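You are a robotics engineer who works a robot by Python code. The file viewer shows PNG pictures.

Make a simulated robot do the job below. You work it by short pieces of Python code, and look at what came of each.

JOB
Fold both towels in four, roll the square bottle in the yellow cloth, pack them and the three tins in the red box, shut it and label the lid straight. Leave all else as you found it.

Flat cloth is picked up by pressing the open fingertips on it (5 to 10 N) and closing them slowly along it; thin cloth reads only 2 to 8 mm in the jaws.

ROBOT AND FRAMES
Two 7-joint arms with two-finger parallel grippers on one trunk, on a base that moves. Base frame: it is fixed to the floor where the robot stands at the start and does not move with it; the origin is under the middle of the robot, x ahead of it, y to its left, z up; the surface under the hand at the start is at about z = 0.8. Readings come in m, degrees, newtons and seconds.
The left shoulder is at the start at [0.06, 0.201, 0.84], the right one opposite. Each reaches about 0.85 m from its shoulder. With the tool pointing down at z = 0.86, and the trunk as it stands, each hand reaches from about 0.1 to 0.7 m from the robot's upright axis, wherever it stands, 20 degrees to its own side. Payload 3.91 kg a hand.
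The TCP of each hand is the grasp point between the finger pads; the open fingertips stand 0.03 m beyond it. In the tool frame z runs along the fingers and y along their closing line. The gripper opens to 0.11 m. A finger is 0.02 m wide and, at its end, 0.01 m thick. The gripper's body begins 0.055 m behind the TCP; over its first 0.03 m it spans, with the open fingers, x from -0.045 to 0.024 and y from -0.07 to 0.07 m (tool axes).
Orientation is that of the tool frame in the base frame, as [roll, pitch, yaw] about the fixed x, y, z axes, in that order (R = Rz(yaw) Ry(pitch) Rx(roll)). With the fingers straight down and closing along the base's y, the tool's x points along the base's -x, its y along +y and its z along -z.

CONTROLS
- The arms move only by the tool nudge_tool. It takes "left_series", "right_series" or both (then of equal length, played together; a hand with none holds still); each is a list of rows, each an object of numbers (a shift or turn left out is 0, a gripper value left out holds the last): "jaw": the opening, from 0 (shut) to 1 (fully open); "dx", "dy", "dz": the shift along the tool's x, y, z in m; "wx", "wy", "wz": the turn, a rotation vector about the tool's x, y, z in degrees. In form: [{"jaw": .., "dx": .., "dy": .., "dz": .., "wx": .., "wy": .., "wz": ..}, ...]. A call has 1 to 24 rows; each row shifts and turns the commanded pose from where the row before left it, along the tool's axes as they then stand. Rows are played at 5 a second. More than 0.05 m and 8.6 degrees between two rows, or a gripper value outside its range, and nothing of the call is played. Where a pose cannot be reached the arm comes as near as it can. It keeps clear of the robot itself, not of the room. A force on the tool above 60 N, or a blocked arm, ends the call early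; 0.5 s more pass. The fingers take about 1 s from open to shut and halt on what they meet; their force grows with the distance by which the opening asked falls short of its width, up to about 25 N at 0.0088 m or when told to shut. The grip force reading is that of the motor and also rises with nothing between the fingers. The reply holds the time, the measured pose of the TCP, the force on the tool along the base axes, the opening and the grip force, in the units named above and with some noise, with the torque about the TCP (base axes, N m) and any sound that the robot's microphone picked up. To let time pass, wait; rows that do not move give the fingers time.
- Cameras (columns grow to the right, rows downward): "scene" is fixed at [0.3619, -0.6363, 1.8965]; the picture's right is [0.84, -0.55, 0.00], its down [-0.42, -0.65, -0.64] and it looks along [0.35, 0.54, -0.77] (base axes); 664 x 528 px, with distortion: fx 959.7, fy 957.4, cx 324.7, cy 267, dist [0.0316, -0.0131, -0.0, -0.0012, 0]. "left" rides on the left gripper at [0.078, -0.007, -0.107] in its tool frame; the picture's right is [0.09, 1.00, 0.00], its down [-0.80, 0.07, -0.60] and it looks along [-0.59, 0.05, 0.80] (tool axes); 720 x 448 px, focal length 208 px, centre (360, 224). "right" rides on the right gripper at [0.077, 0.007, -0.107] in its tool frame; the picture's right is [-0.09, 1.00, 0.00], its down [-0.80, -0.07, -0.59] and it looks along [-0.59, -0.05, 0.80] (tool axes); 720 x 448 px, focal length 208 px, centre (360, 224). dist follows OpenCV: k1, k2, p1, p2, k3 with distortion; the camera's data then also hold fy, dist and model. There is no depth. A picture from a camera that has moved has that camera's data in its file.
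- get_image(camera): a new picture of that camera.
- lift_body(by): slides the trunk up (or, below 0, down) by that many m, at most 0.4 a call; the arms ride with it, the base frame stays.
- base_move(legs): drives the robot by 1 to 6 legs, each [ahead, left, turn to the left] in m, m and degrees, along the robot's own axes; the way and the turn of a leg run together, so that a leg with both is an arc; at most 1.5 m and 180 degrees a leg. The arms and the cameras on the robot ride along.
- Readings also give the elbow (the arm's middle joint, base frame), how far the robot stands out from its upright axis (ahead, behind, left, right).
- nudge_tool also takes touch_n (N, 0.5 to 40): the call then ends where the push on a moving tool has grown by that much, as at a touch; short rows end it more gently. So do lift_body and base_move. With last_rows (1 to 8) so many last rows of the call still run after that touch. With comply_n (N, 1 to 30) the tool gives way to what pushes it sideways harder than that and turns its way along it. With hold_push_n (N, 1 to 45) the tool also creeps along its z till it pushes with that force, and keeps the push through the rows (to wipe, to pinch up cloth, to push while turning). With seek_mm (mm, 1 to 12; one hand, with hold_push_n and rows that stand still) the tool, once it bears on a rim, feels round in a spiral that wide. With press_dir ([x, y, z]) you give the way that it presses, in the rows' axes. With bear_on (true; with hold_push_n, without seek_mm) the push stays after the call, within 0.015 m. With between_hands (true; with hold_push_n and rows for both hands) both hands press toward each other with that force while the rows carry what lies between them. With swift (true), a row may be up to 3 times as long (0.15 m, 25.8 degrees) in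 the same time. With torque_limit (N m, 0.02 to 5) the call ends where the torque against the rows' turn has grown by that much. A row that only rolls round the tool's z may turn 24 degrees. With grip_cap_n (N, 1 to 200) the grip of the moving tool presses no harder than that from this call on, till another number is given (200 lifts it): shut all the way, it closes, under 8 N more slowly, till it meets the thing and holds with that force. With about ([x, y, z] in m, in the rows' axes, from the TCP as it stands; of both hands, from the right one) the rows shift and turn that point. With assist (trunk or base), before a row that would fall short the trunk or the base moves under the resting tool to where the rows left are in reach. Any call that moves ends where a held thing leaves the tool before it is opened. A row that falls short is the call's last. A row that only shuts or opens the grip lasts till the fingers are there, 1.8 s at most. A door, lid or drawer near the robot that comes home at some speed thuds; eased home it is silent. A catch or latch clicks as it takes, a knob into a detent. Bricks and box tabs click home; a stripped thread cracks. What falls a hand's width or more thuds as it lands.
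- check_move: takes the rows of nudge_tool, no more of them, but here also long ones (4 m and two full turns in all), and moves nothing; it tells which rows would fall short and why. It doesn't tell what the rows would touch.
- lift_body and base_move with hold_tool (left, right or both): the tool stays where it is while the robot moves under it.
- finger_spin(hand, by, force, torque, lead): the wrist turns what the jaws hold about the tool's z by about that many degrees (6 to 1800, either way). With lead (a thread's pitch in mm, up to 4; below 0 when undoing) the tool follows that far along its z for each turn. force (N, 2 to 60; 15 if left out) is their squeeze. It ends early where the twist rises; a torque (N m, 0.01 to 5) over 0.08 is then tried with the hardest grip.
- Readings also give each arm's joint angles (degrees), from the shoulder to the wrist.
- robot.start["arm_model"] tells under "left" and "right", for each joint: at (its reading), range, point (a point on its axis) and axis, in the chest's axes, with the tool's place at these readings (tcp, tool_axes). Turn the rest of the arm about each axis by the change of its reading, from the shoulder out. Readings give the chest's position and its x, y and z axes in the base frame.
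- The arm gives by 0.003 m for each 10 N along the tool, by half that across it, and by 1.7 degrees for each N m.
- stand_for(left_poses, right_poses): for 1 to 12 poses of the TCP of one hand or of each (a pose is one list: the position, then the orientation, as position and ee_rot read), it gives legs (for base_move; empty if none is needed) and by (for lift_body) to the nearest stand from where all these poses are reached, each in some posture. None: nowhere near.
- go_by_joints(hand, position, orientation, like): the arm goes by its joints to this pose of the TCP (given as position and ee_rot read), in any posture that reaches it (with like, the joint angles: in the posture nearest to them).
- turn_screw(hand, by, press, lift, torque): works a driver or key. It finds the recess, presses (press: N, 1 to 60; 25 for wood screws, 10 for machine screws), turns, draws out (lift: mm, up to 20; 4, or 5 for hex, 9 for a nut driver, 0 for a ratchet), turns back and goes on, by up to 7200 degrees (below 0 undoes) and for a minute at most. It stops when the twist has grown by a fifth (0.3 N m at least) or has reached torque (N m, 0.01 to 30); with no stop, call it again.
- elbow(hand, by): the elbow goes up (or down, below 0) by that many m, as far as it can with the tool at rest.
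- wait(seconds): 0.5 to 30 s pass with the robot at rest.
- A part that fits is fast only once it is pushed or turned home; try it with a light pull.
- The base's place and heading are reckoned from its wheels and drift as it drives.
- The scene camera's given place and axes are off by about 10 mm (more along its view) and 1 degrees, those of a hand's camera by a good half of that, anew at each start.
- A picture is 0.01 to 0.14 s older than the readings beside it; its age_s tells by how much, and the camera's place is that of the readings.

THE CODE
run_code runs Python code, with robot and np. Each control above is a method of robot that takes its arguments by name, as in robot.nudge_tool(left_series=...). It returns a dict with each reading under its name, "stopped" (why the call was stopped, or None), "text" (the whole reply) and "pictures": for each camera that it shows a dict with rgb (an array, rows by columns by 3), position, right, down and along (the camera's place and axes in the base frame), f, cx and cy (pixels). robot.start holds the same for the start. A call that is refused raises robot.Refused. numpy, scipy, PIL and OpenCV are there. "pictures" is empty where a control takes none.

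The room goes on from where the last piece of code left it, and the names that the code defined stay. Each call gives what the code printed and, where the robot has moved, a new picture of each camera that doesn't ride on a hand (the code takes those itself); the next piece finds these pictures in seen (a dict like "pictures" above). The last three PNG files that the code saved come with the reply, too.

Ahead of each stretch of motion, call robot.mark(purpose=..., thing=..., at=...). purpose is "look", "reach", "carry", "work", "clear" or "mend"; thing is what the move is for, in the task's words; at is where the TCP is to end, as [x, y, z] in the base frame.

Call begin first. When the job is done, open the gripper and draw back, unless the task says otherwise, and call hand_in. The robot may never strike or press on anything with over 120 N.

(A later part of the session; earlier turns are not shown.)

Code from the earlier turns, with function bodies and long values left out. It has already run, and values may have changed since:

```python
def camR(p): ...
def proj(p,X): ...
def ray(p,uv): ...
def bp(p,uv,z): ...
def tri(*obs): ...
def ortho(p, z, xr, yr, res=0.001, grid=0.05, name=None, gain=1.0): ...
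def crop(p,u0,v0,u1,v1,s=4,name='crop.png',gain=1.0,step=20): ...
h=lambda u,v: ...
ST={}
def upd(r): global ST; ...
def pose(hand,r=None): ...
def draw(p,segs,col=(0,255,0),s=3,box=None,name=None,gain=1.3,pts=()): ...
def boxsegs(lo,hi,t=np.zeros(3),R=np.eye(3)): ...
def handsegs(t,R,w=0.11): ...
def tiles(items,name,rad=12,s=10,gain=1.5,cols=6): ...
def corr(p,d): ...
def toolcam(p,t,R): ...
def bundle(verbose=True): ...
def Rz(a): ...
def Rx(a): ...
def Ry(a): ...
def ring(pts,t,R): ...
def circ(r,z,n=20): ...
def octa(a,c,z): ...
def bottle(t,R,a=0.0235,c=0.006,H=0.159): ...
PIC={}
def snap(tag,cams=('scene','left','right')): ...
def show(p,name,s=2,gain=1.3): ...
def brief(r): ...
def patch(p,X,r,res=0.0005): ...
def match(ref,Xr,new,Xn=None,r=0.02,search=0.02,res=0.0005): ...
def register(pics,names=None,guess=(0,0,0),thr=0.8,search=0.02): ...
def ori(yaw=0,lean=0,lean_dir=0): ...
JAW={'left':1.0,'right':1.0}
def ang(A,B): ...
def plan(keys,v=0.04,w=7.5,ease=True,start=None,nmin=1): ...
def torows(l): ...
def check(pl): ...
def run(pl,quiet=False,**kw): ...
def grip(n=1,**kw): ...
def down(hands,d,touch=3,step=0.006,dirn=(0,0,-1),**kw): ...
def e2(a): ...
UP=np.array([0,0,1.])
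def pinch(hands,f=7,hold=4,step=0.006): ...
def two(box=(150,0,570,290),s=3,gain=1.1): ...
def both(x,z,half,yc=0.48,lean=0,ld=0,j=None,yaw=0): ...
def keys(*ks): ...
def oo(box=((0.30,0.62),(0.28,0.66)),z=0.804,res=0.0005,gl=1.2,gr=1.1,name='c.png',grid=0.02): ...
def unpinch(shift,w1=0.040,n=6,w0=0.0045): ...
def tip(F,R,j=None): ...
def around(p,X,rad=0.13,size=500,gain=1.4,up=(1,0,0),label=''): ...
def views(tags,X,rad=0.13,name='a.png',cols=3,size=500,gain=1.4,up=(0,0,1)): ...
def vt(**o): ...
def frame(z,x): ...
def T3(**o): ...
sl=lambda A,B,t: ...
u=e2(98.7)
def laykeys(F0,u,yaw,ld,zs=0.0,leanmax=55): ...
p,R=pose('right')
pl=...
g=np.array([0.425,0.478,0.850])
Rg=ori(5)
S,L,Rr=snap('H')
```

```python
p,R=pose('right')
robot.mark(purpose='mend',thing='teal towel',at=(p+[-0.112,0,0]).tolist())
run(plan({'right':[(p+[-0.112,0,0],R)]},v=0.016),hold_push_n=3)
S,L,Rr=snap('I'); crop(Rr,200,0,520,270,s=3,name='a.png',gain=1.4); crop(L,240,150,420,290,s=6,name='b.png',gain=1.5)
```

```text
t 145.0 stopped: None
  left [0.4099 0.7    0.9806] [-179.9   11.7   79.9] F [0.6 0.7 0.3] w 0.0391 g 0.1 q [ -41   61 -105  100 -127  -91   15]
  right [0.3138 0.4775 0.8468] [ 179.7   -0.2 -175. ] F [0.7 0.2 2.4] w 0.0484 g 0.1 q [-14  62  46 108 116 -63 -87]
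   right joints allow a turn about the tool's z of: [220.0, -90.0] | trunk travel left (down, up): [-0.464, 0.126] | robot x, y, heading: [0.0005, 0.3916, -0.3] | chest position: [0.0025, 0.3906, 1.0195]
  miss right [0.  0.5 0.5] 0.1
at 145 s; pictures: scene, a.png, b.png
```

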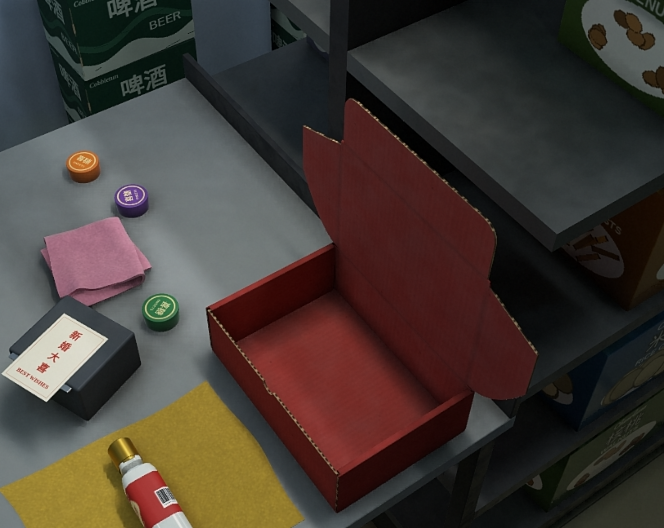

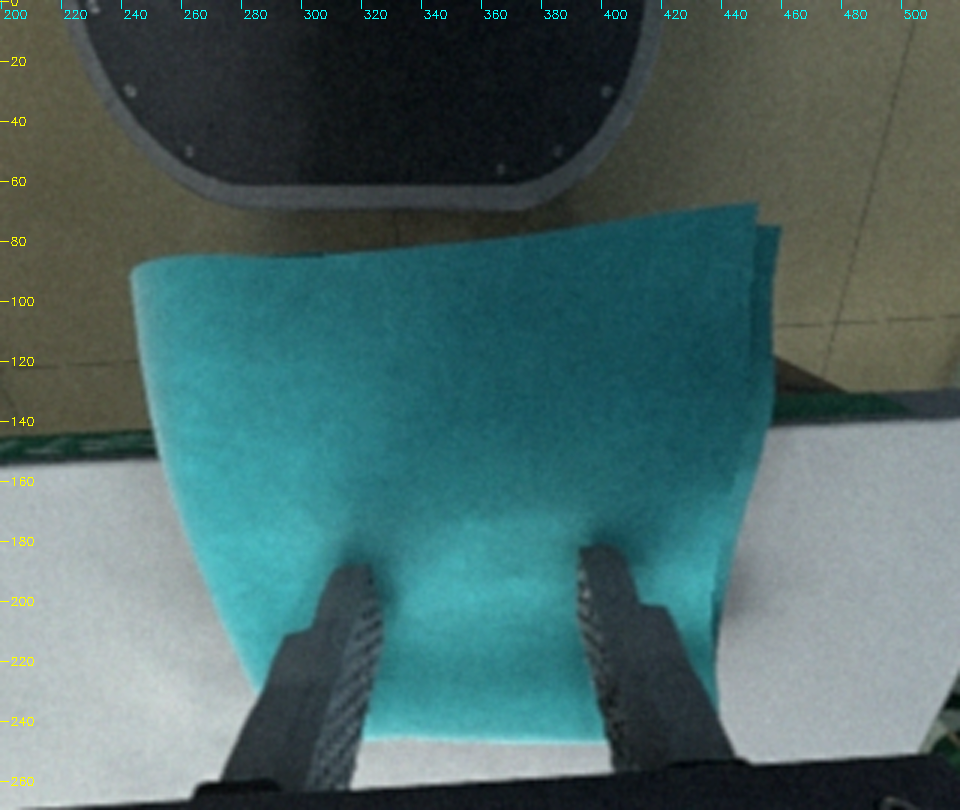

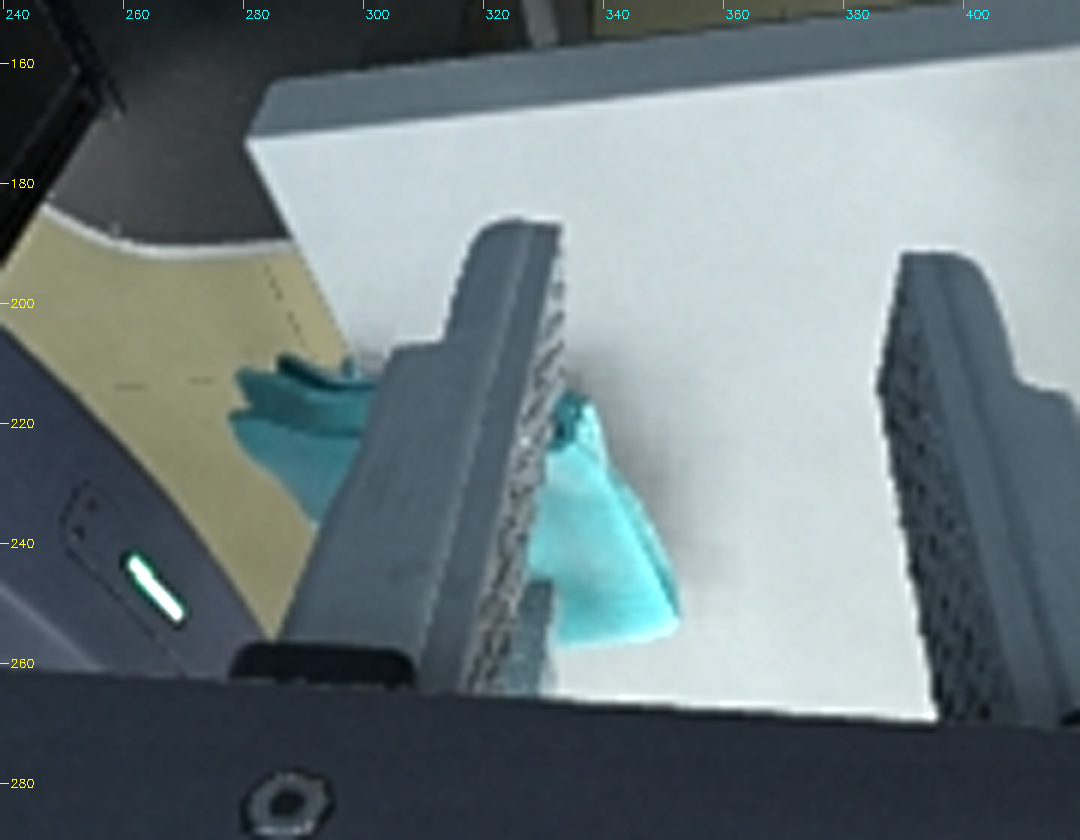

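```python
p,R=pose('right')
robot.mark(purpose='mend',thing='teal towel',at=(p+[0.105,0,0]).tolist())
run(plan({'right':[(p+[0.105,0,0],R)]},v=0.016),hold_push_n=3)
S,L,Rr=snap('J'); crop(Rr,200,0,520,270,s=4,name='a.png',gain=1.6); crop(L,300,180,420,280,s=8,name='b.png',gain=1.5)
```

```text
t 147.2 stopped: None
  left [0.4097 0.7    0.9807] [-179.9   11.7   79.9] F [0.5 0.6 0.5] w 0.0391 g 0.1 q [ -41   61 -105  100 -127  -91   15]
  right [0.4182 0.4778 0.8463] [ 180.    -0.3 -175. ] F [-1.6  0.   2.8] w 0.0484 g 0.0 q [ -10   66   45   90  117  -69 -105]
   right joints allow a turn about the tool's z of: [300.0, -70.0] | trunk travel left (down, up): [-0.464, 0.126] | robot x, y, heading: [0.0005, 0.3916, -0.3] | chest position: [0.0025, 0.3906, 1.0195]
  miss right [-0.6  0.3 -0.5] 0.3
at 147 s; pictures: scene, a.png, b.png
```

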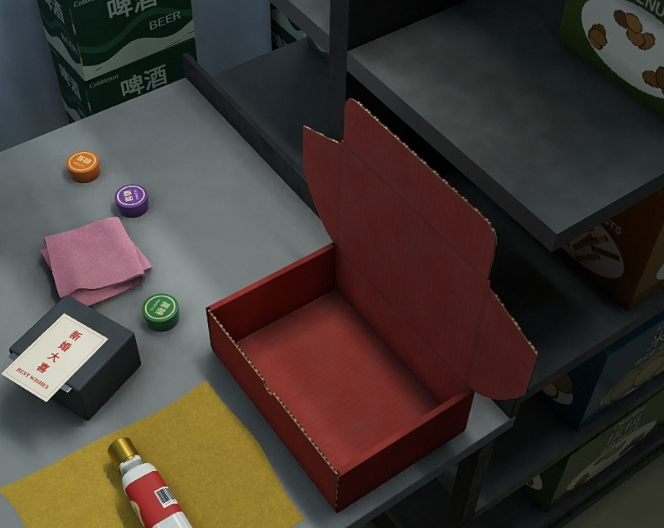

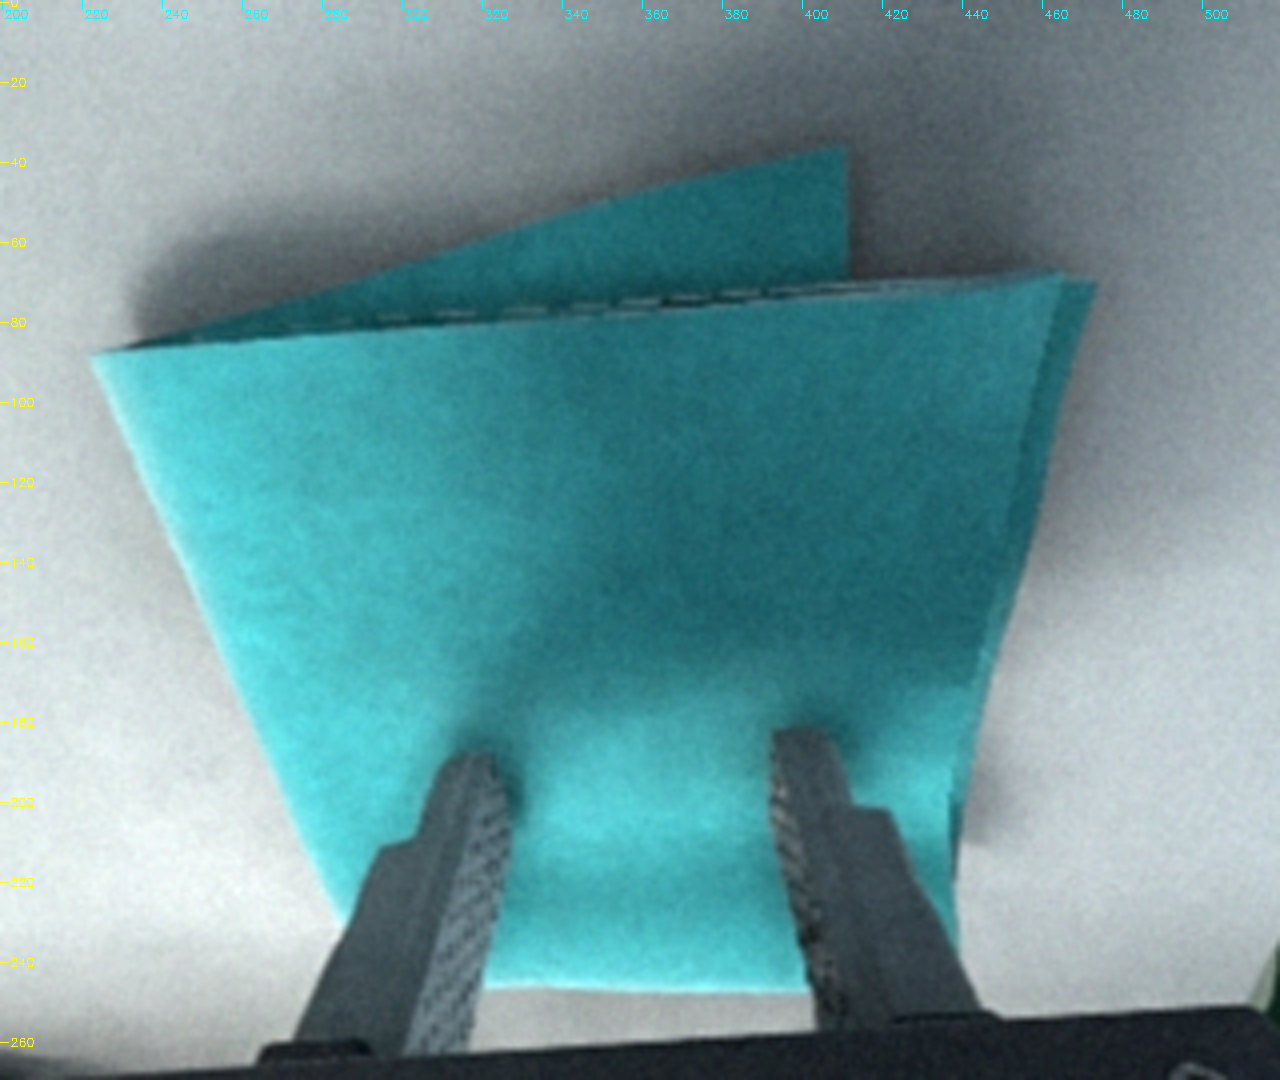

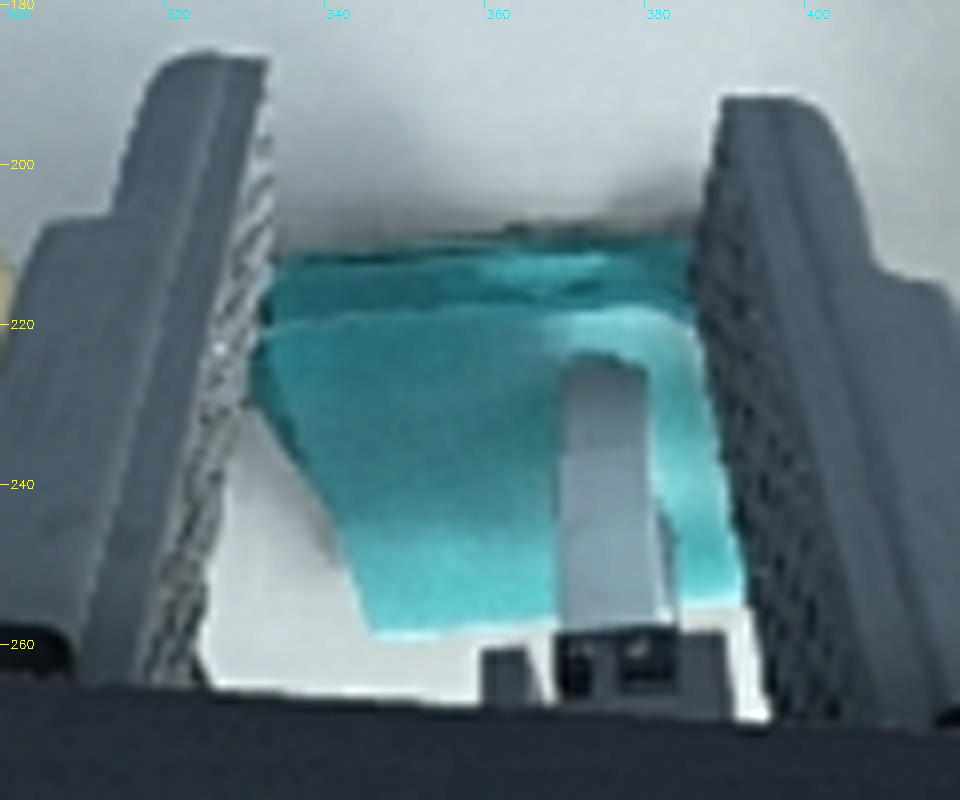

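```python
p,R=pose('right'); pL,RL0=pose('left')
RLp=ori(-85,60,-85); RRs_=ori(6,45,96)
pl=plan({'right':[(p+UP*0.03,R,0.45),tip((0.412,0.42,0.865),ori(6,25,96),0.4),tip((0.415,0.385,0.845),RRs_,0.35)],
         'left':[(pL+[-0.003,-0.01,-0.015],sl(RL0,RLp,0.15),0.3),tip((0.39,0.62,0.885),sl(RL0,RLp,0.65),0.3),tip((0.385,0.575,0.85),RLp,0.3)]},v=0.025)
c=check(pl)
if 'every row' in c['text']:
    robot.mark(purpose='mend',thing='teal towel',at=pl['right'][-1][0].tolist())
    run(pl)
    S,L,Rr=snap('K'); crop(Rr,260,20,500,260,s=4,name='a.png',gain=1.5); crop(L,240,40,480,200,s=6,name='b.png',gain=1.7)
```

```text
9 rows; check: every row is in reach
t 150.1 stopped: None
  left [0.3824 0.6005 0.8657] [179.7  59.7  95. ] F [-0.9  0.  -1.6] w 0.0331 g 0.1 q [ -15   58  -66  113 -106  -97    8]
  right [0.4169 0.3637 0.8664] [ 134.9    0.2 -174. ] F [-0.2  0.   0.4] w 0.0385 g 0.1 q [  42   68   67  111  128  -44 -140]
   left joints allow a turn about the tool's z of: [190.0, -160.0] | right joints allow a turn about the tool's z of: [340.0, -40.0] | trunk travel left (down, up): [-0.464, 0.126] | robot x, y, heading: [0.0005, 0.3916, -0.3] | chest position: [0.0026, 0.39, 1.0205]
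  miss right [-0.3 -0.2  0.2] 0.2
  miss left [-0.3 -0.4  0.7] 0.4
at 150 s; pictures: scene, a.png, b.png
```

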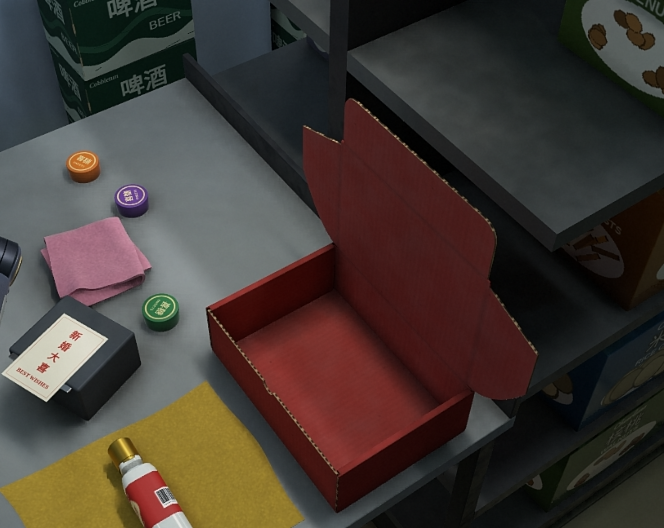

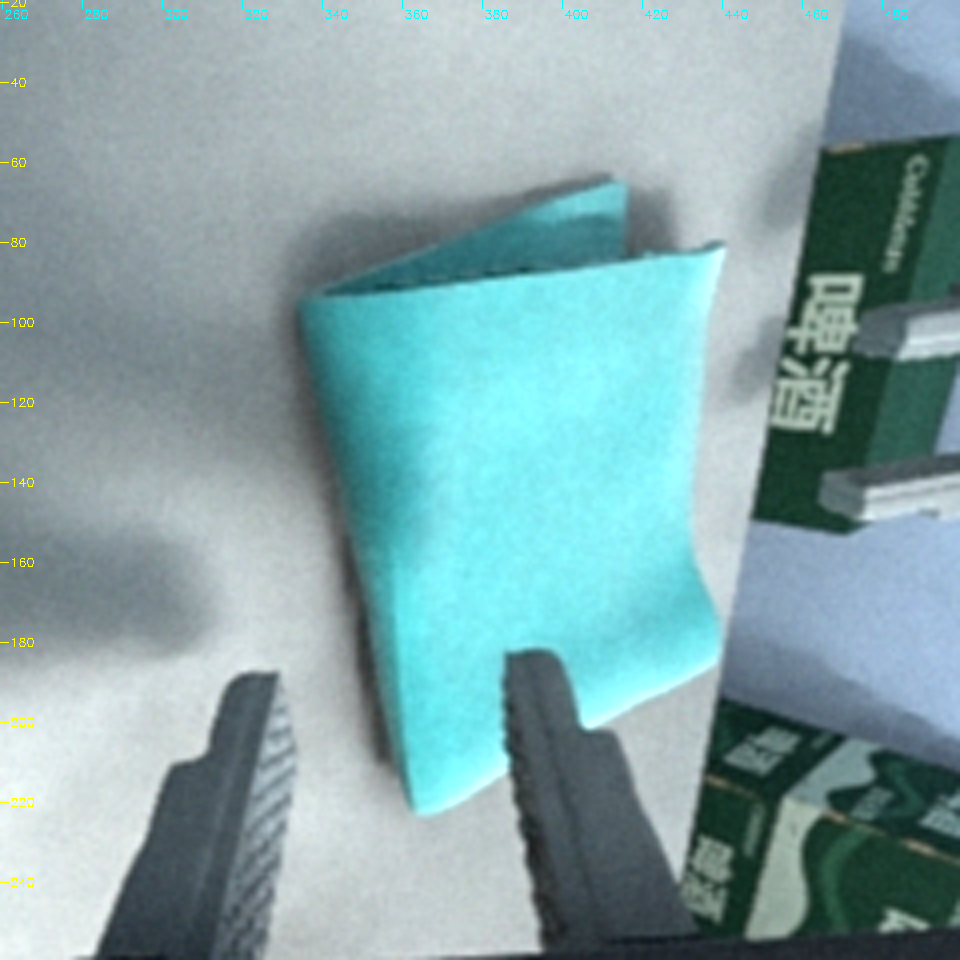

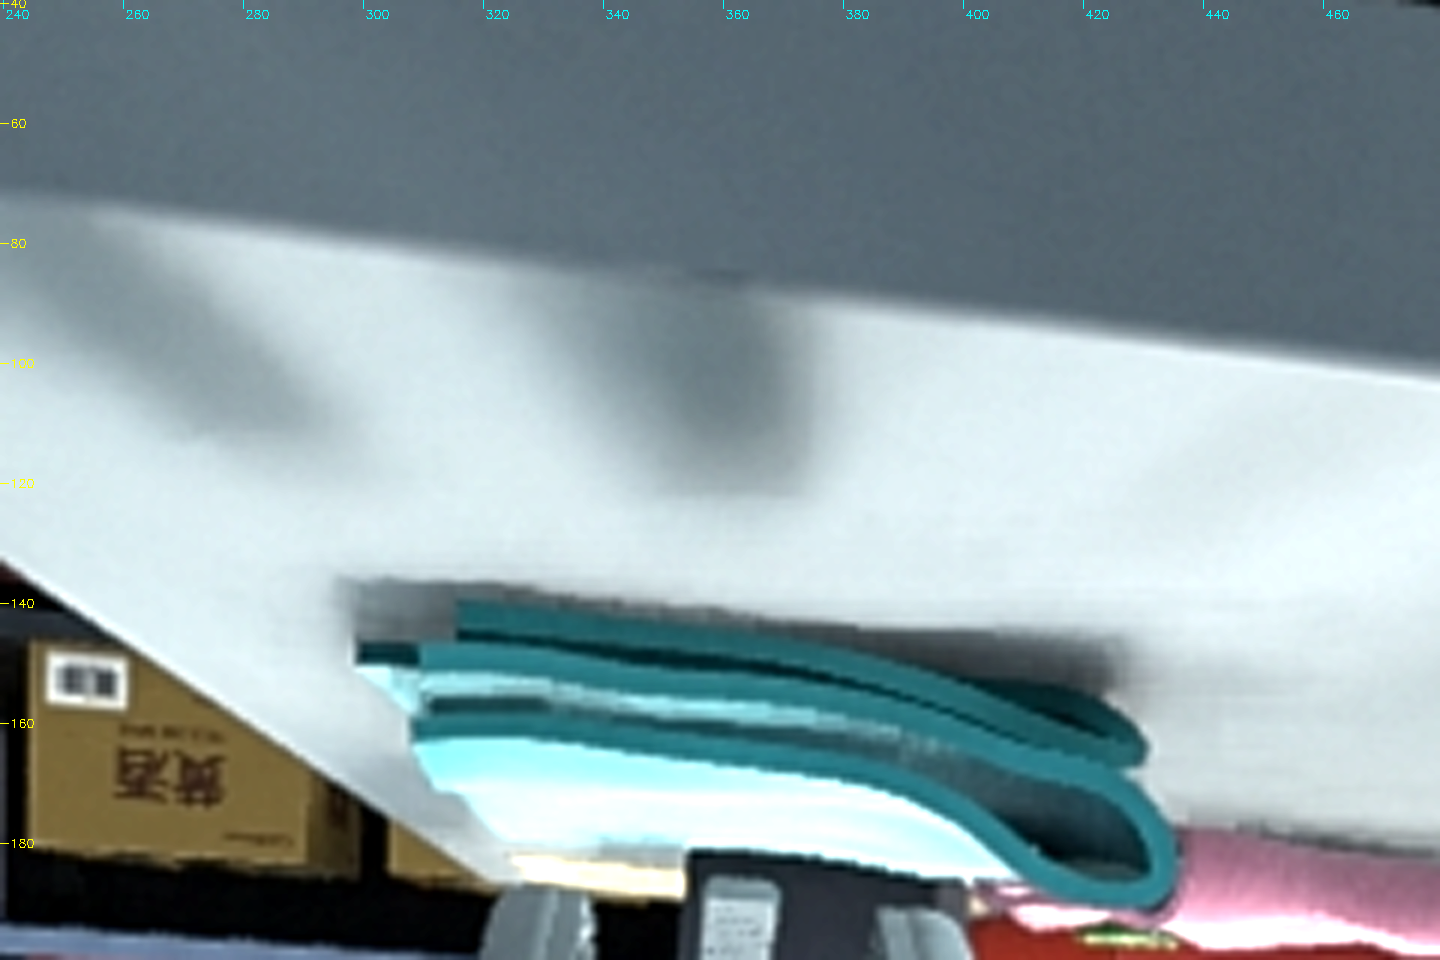

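```python
Cb=T3(R=(416,65.5),L=(298.8,150.3)); print(bp(PIC['JR'],(411,36),0.8045))
Ct=T3(R=(440.7,81),L=(308.2,162.5))
for uv in [(315.5,143),(309.5,150)]: print(bp(L,uv,0.803),bp(L,uv,0.812))
ortho(PIC['JR'],0.8045,(0.30,0.50),(0.38,0.58),0.00025,grid=0.01,gain=1.6,name='a.png');
```

```text
[0.3294 0.5069 0.8039] [array([-0.1,  0.4]), array([-0.3,  0.1])]
[0.3293 0.5061 0.8045]
[0.342  0.5329 0.819 ] [array([-0.1,  0.2]), array([-0.3,  0. ])]
[0.3482 0.5379 0.803 ] [0.3513 0.5736 0.812 ]
[0.3402 0.5092 0.803 ] [0.3448 0.5504 0.812 ]
at 150 s; pictures: a.png
```

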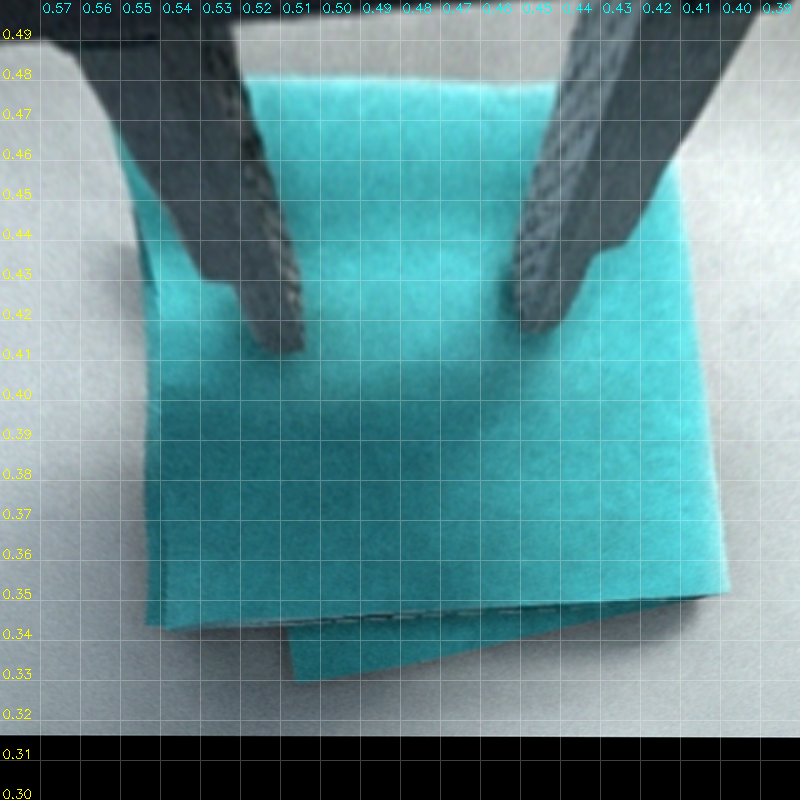

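```python
RLp2=ori(-85,45,-85); RRd=ori(3,40,93); w=0.02
cR=np.array([0.329,0.499,0.8045]); FR=cR+RRd[:,1]*(w/2+0.01)*np.sign(RRd[2,1])
FL=np.array([0.44,0.495,0.8235])
print(FR,RRd[:,1])
pl=plan({'left':[tip(FL+[-0.01,0.03,0.025],RLp2,0.1),tip(FL+UP*0.005,RLp2,0.1)],
         'right':[tip(FR+[0.015,-0.045,0.028],RRd,w/0.11),tip(FR+UP*0.005,RRd,w/0.11)]},v=0.022)
c=check(pl)
if 'every row' in c['text']:
    robot.mark(purpose='mend',thing='teal towel',at=pl['right'][-1][0].tolist())
    run(pl)
    a={hd+'_series':[{'jaw':JAW[hd]}]*5 for hd in JAW}
    down(['left'],0.010,touch=3,step=0.003)
    S,L,Rr=snap('M'); crop(Rr,280,80,480,260,s=5,name='a.png',gain=1.5); crop(L,200,60,440,260,s=5,name='b.png',gain=1.5)
```

```text
[0.3282 0.5143 0.8174] [-0.0401  0.765   0.6428]
9 rows; check: every row is in reach
t 152.4 stopped: None
  left [0.4388 0.516  0.8489] [-179.8   45.2   95. ] F [-0.4 -0.2 -0.4] w 0.0112 g 0.1 q [-34  62 -66 110 -97 -82  25]
  right [0.3292 0.4955 0.8447] [ 139.8   -0.1 -176.9] F [-0.4  0.3  0.5] w 0.0205 g 0.1 q [  4  58  41 120 106 -15 -91]
   left joints allow a turn about the tool's z of: [200.0, -140.0] | right joints allow a turn about the tool's z of: [310.0, -80.0] | trunk travel left (down, up): [-0.464, 0.126] | robot x, y, heading: [0.0005, 0.3916, -0.3] | chest position: [0.0026, 0.3902, 1.0197]
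  miss left [ 0.6 -0.1 -0.8] 0.3
  miss right [-0.   0.5 -0.6] 0.2
t 153.9 stopped: stopped in row 4 (left hand): the force on the tool changed by as much as was asked; the commanded pose now lies on the row's line, as far along as the tool got
  left [0.4383 0.5157 0.8418] [-179.8   45.4   95. ] F [-0.5 -0.4  2.3] w 0.011 g 0.1 q [-34  64 -66 110 -96 -82  24]
  right [0.3293 0.4953 0.8448] [ 139.8   -0.1 -176.9] F [-0.3  0.1  0.2] w 0.0205 g 0.1 q [  4  58  41 120 106 -15 -91]
   left joints allow a turn about the tool's z of: [200.0, -140.0] | trunk travel left (down, up): [-0.464, 0.126] | robot x, y, heading: [0.0005, 0.3916, -0.3] | chest position: [0.0025, 0.3902, 1.0196] | stopped in row 4 (left hand): the force on the tool changed by as much as was asked; the commanded pose now lies on the row's line, as far along as the tool got
  miss left [-0.5 -0.3  2.9] 0.2
at 154 s; pictures: scene, a.png, b.png
```

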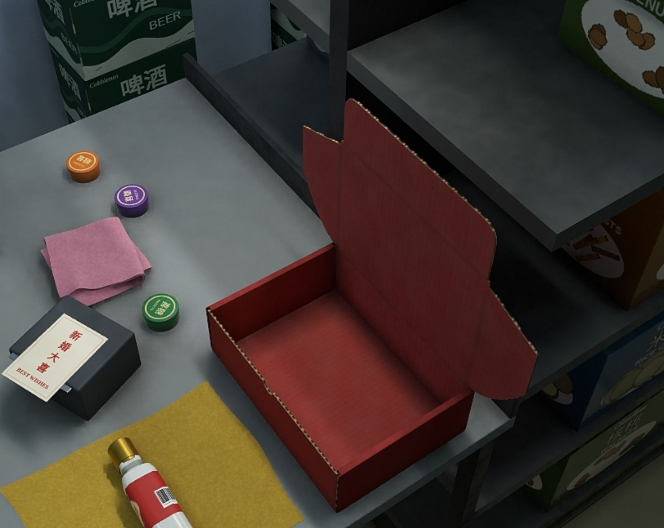

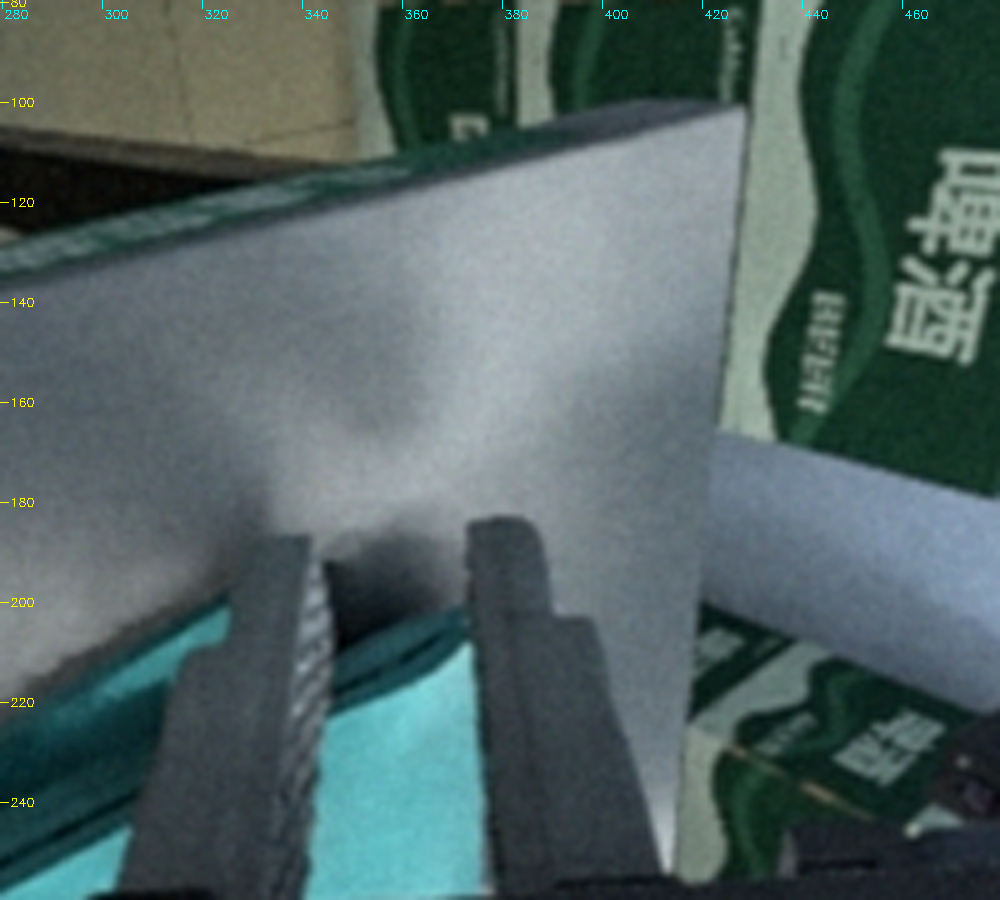

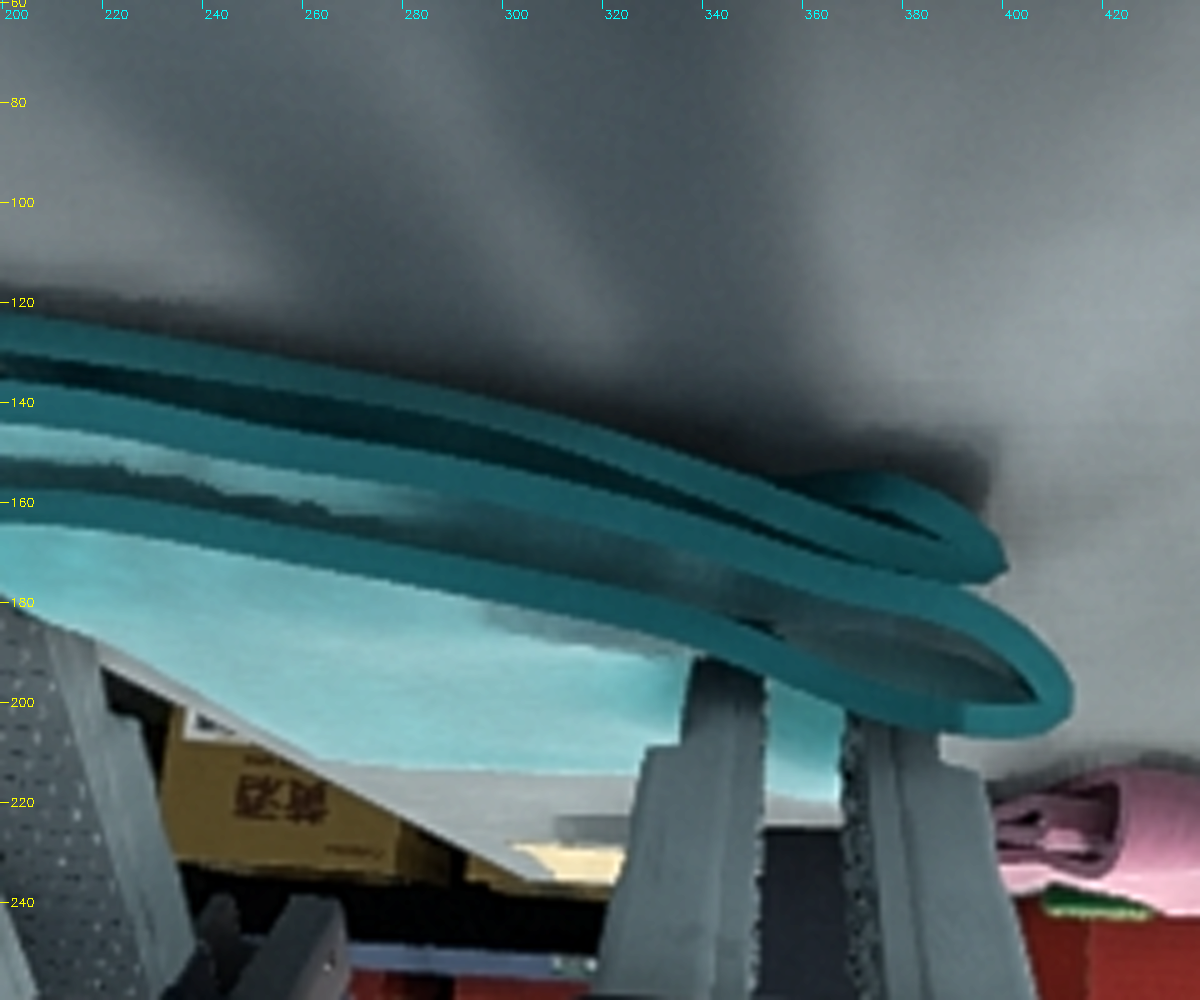

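```python
down(['right'],0.010,touch=2.5,step=0.003)
p,R=pose('right'); g=p+[0.002,0.028,0]
robot.mark(purpose='mend',thing='teal towel',at=g.tolist())
run(plan({'right':[(g,R)]},v=0.005),hold_push_n=3,press_dir=(R.T@[0,0,-1.]).tolist())
S,L,Rr=snap('N'); crop(Rr,160,120,420,270,s=5,name='a.png',gain=1.5); crop(L,60,60,440,260,s=3,name='b.png',gain=1.6)
```

```text
t 155.4 stopped: stopped in row 4 (right hand): the force on the tool changed by as much as was asked; the commanded pose now lies on the row's line, as far along as the tool got
  left [0.4383 0.5161 0.8427] [-179.8   45.3   95. ] F [-0.6 -0.8  1.2] w 0.011 g 0.1 q [-34  64 -66 110 -96 -82  24]
  right [0.3291 0.4952 0.839 ] [ 139.7    0.  -176.9] F [-0.1  0.5  1.9] w 0.0202 g 0.0 q [  4  58  40 120 105 -14 -90]
   right joints allow a turn about the tool's z of: [310.0, -80.0] | trunk travel left (down, up): [-0.464, 0.126] | robot x, y, heading: [0.0005, 0.3916, -0.3] | chest position: [0.0025, 0.3901, 1.0196] | stopped in row 4 (right hand): the force on the tool changed by as much as was asked; the commanded pose now lies on the row's line, as far along as the tool got
  miss right [-0.2 -0.1  4.2] 0.1
t 157.1 stopped: None
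  left [0.4382 0.5163 0.8428] [-179.8   45.3   95. ] F [-0.7 -0.5  1.3] w 0.011 g 0.0 q [-34  64 -66 110 -96 -82  24]
  right [0.3312 0.5229 0.8387] [ 139.8    0.  -176.9] F [-0.3 -1.1  3.7] w 0.0203 g 0.1 q [ -1  61  39 116 104 -14 -87]
   right joints allow a turn about the tool's z of: [310.0, -90.0] | trunk travel left (down, up): [-0.464, 0.126] | robot x, y, heading: [0.0005, 0.3916, -0.3] | chest position: [0.0025, 0.3902, 1.0197]
  miss right [ 0.1 -0.3 -0.3] 0.1
at 157 s; pictures: scene, a.png, b.png
```

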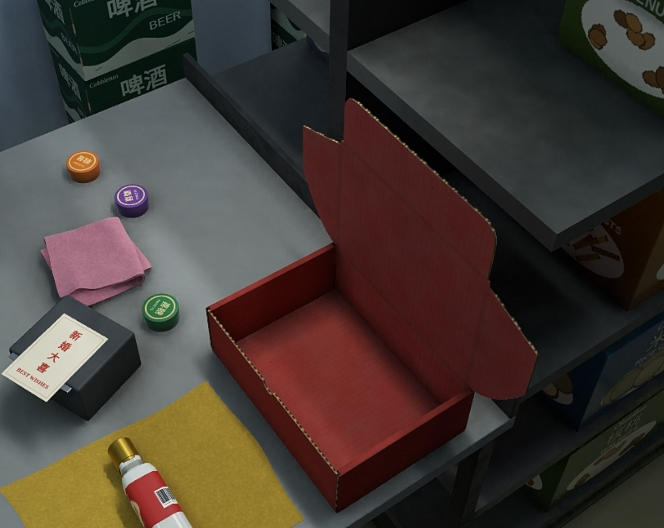

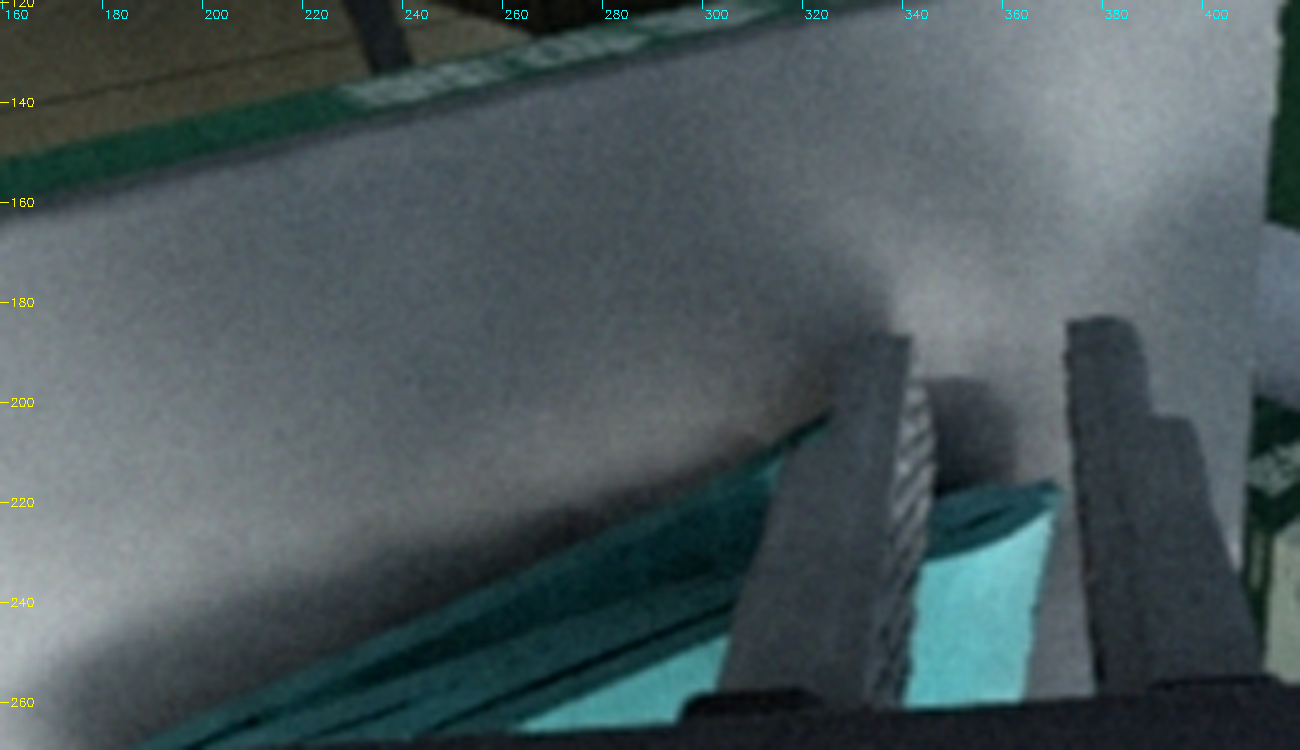

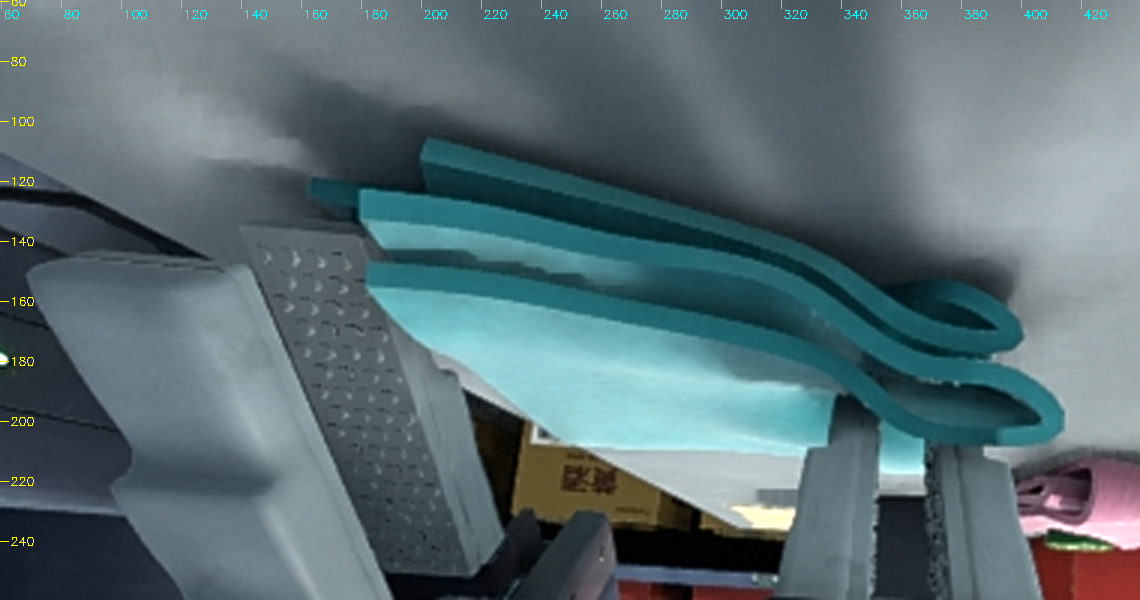

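```python
Ct=T3(R=(370.5,219),L=(182,156))
print('bottom',bp(L,(162.5,124.5),0.8045),bp(L,(163.5,119),0.8005))
print('third',bp(L,(202,106),0.8005),bp(L,(200,113),0.8045))
print('second',bp(L,(179,123),0.806),bp(L,(179,132),0.810))
```

```text
[0.3521 0.5474 0.8214] [array([-1.3,  3.7]), array([-9.1, -3.8])]
bottom [0.3385 0.538  0.8045] [0.3367 0.5359 0.8005]
third [0.362  0.5507 0.8005] [0.3624 0.5517 0.8045]
second [0.3497 0.544  0.806 ] [0.35   0.5435 0.81  ]
at 157 s; pictures: none, as the robot has not moved
```

```python
p,R=pose('right'); pL,RL0=pose('left')
pl=plan({'right':[(p+[-0.003,-0.004,0.035],R,0.25),((0.37,0.40,0.94),ori(20,20,93),0.28),((0.38,0.30,1.0),ori(40,8,93),0.28)],
         'left':[(pL+[0,0.008,0.035],RL0,0.2),((0.42,0.53,0.95),ori(-88,25,-88),0.28),((0.40,0.53,1.02),ori(-90,5,-90),0.28)]},v=0.035)
c=check(pl)
if 'every row' in c['text']:
    robot.mark(purpose='clear',thing='teal towel',at=[0.38,0.30,1.0])
    run(pl)
    S,L,Rr=snap('O'); oo(gl=1.3,gr=1.2,z=0.812,box=((0.30,0.54),(0.36,0.62)),res=0.0004)
    robot.mark(purpose='reach',thing='yellow cloth',at=[0.365,-0.133,0.834])
    r=upd(robot.base_move(legs=[[0,-0.35,0]])); brief(r)
    S,L,Rr=snap('P'); show(L,'a.png',gain=1.1); show(Rr,'b.png',gain=1.1)
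```

```text
10 rows; check: every row is in reach
t 159.7 stopped: None
  left [0.4002 0.5284 1.0192] [179.8   5.1  90.2] F [0.  0.1 0. ] w 0.0292 g 0.1 q [ -74   62 -102  105 -132  -85   56]
  right [0.3804 0.2994 0.9992] [ 173.6    4.7 -140.4] F [-0.3  0.1  0.1] w 0.0304 g 0.0 q [  31   38   77  109  133  -78 -157]
   left joints allow a turn about the tool's z of: [250.0, -130.0] | right joints allow a turn about the tool's z of: [350.0, -30.0] | trunk travel left (down, up): [-0.464, 0.126] | robot x, y, heading: [0.0005, 0.3916, -0.3] | chest position: [0.0022, 0.3895, 1.019]
  miss right [ 0.4 -0.6 -0.8] 0.2
  miss left [ 0.2 -1.6 -0.8] 0.3
t 162.3 stopped: None
  left [0.3986 0.1791 1.0196] [179.9   5.   89.9] F [-0.1  0.1  0.1] w 0.0292 g 0.0 q [ -74   62 -102  105 -133  -85   56]
  right [ 0.3778 -0.0502  0.999 ] [ 173.6    4.7 -140.8] F [-0.2  0.   0.4] w 0.0304 g 0.1 q [  31   38   77  109  133  -78 -157]
   trunk travel left (down, up): [-0.463, 0.127] | robot x, y, heading: [0.0025, 0.0431, -0.3] | chest position: [0.0001, 0.0417, 1.019]
at 162 s; pictures: scene, c.png, a.png, b.png
```

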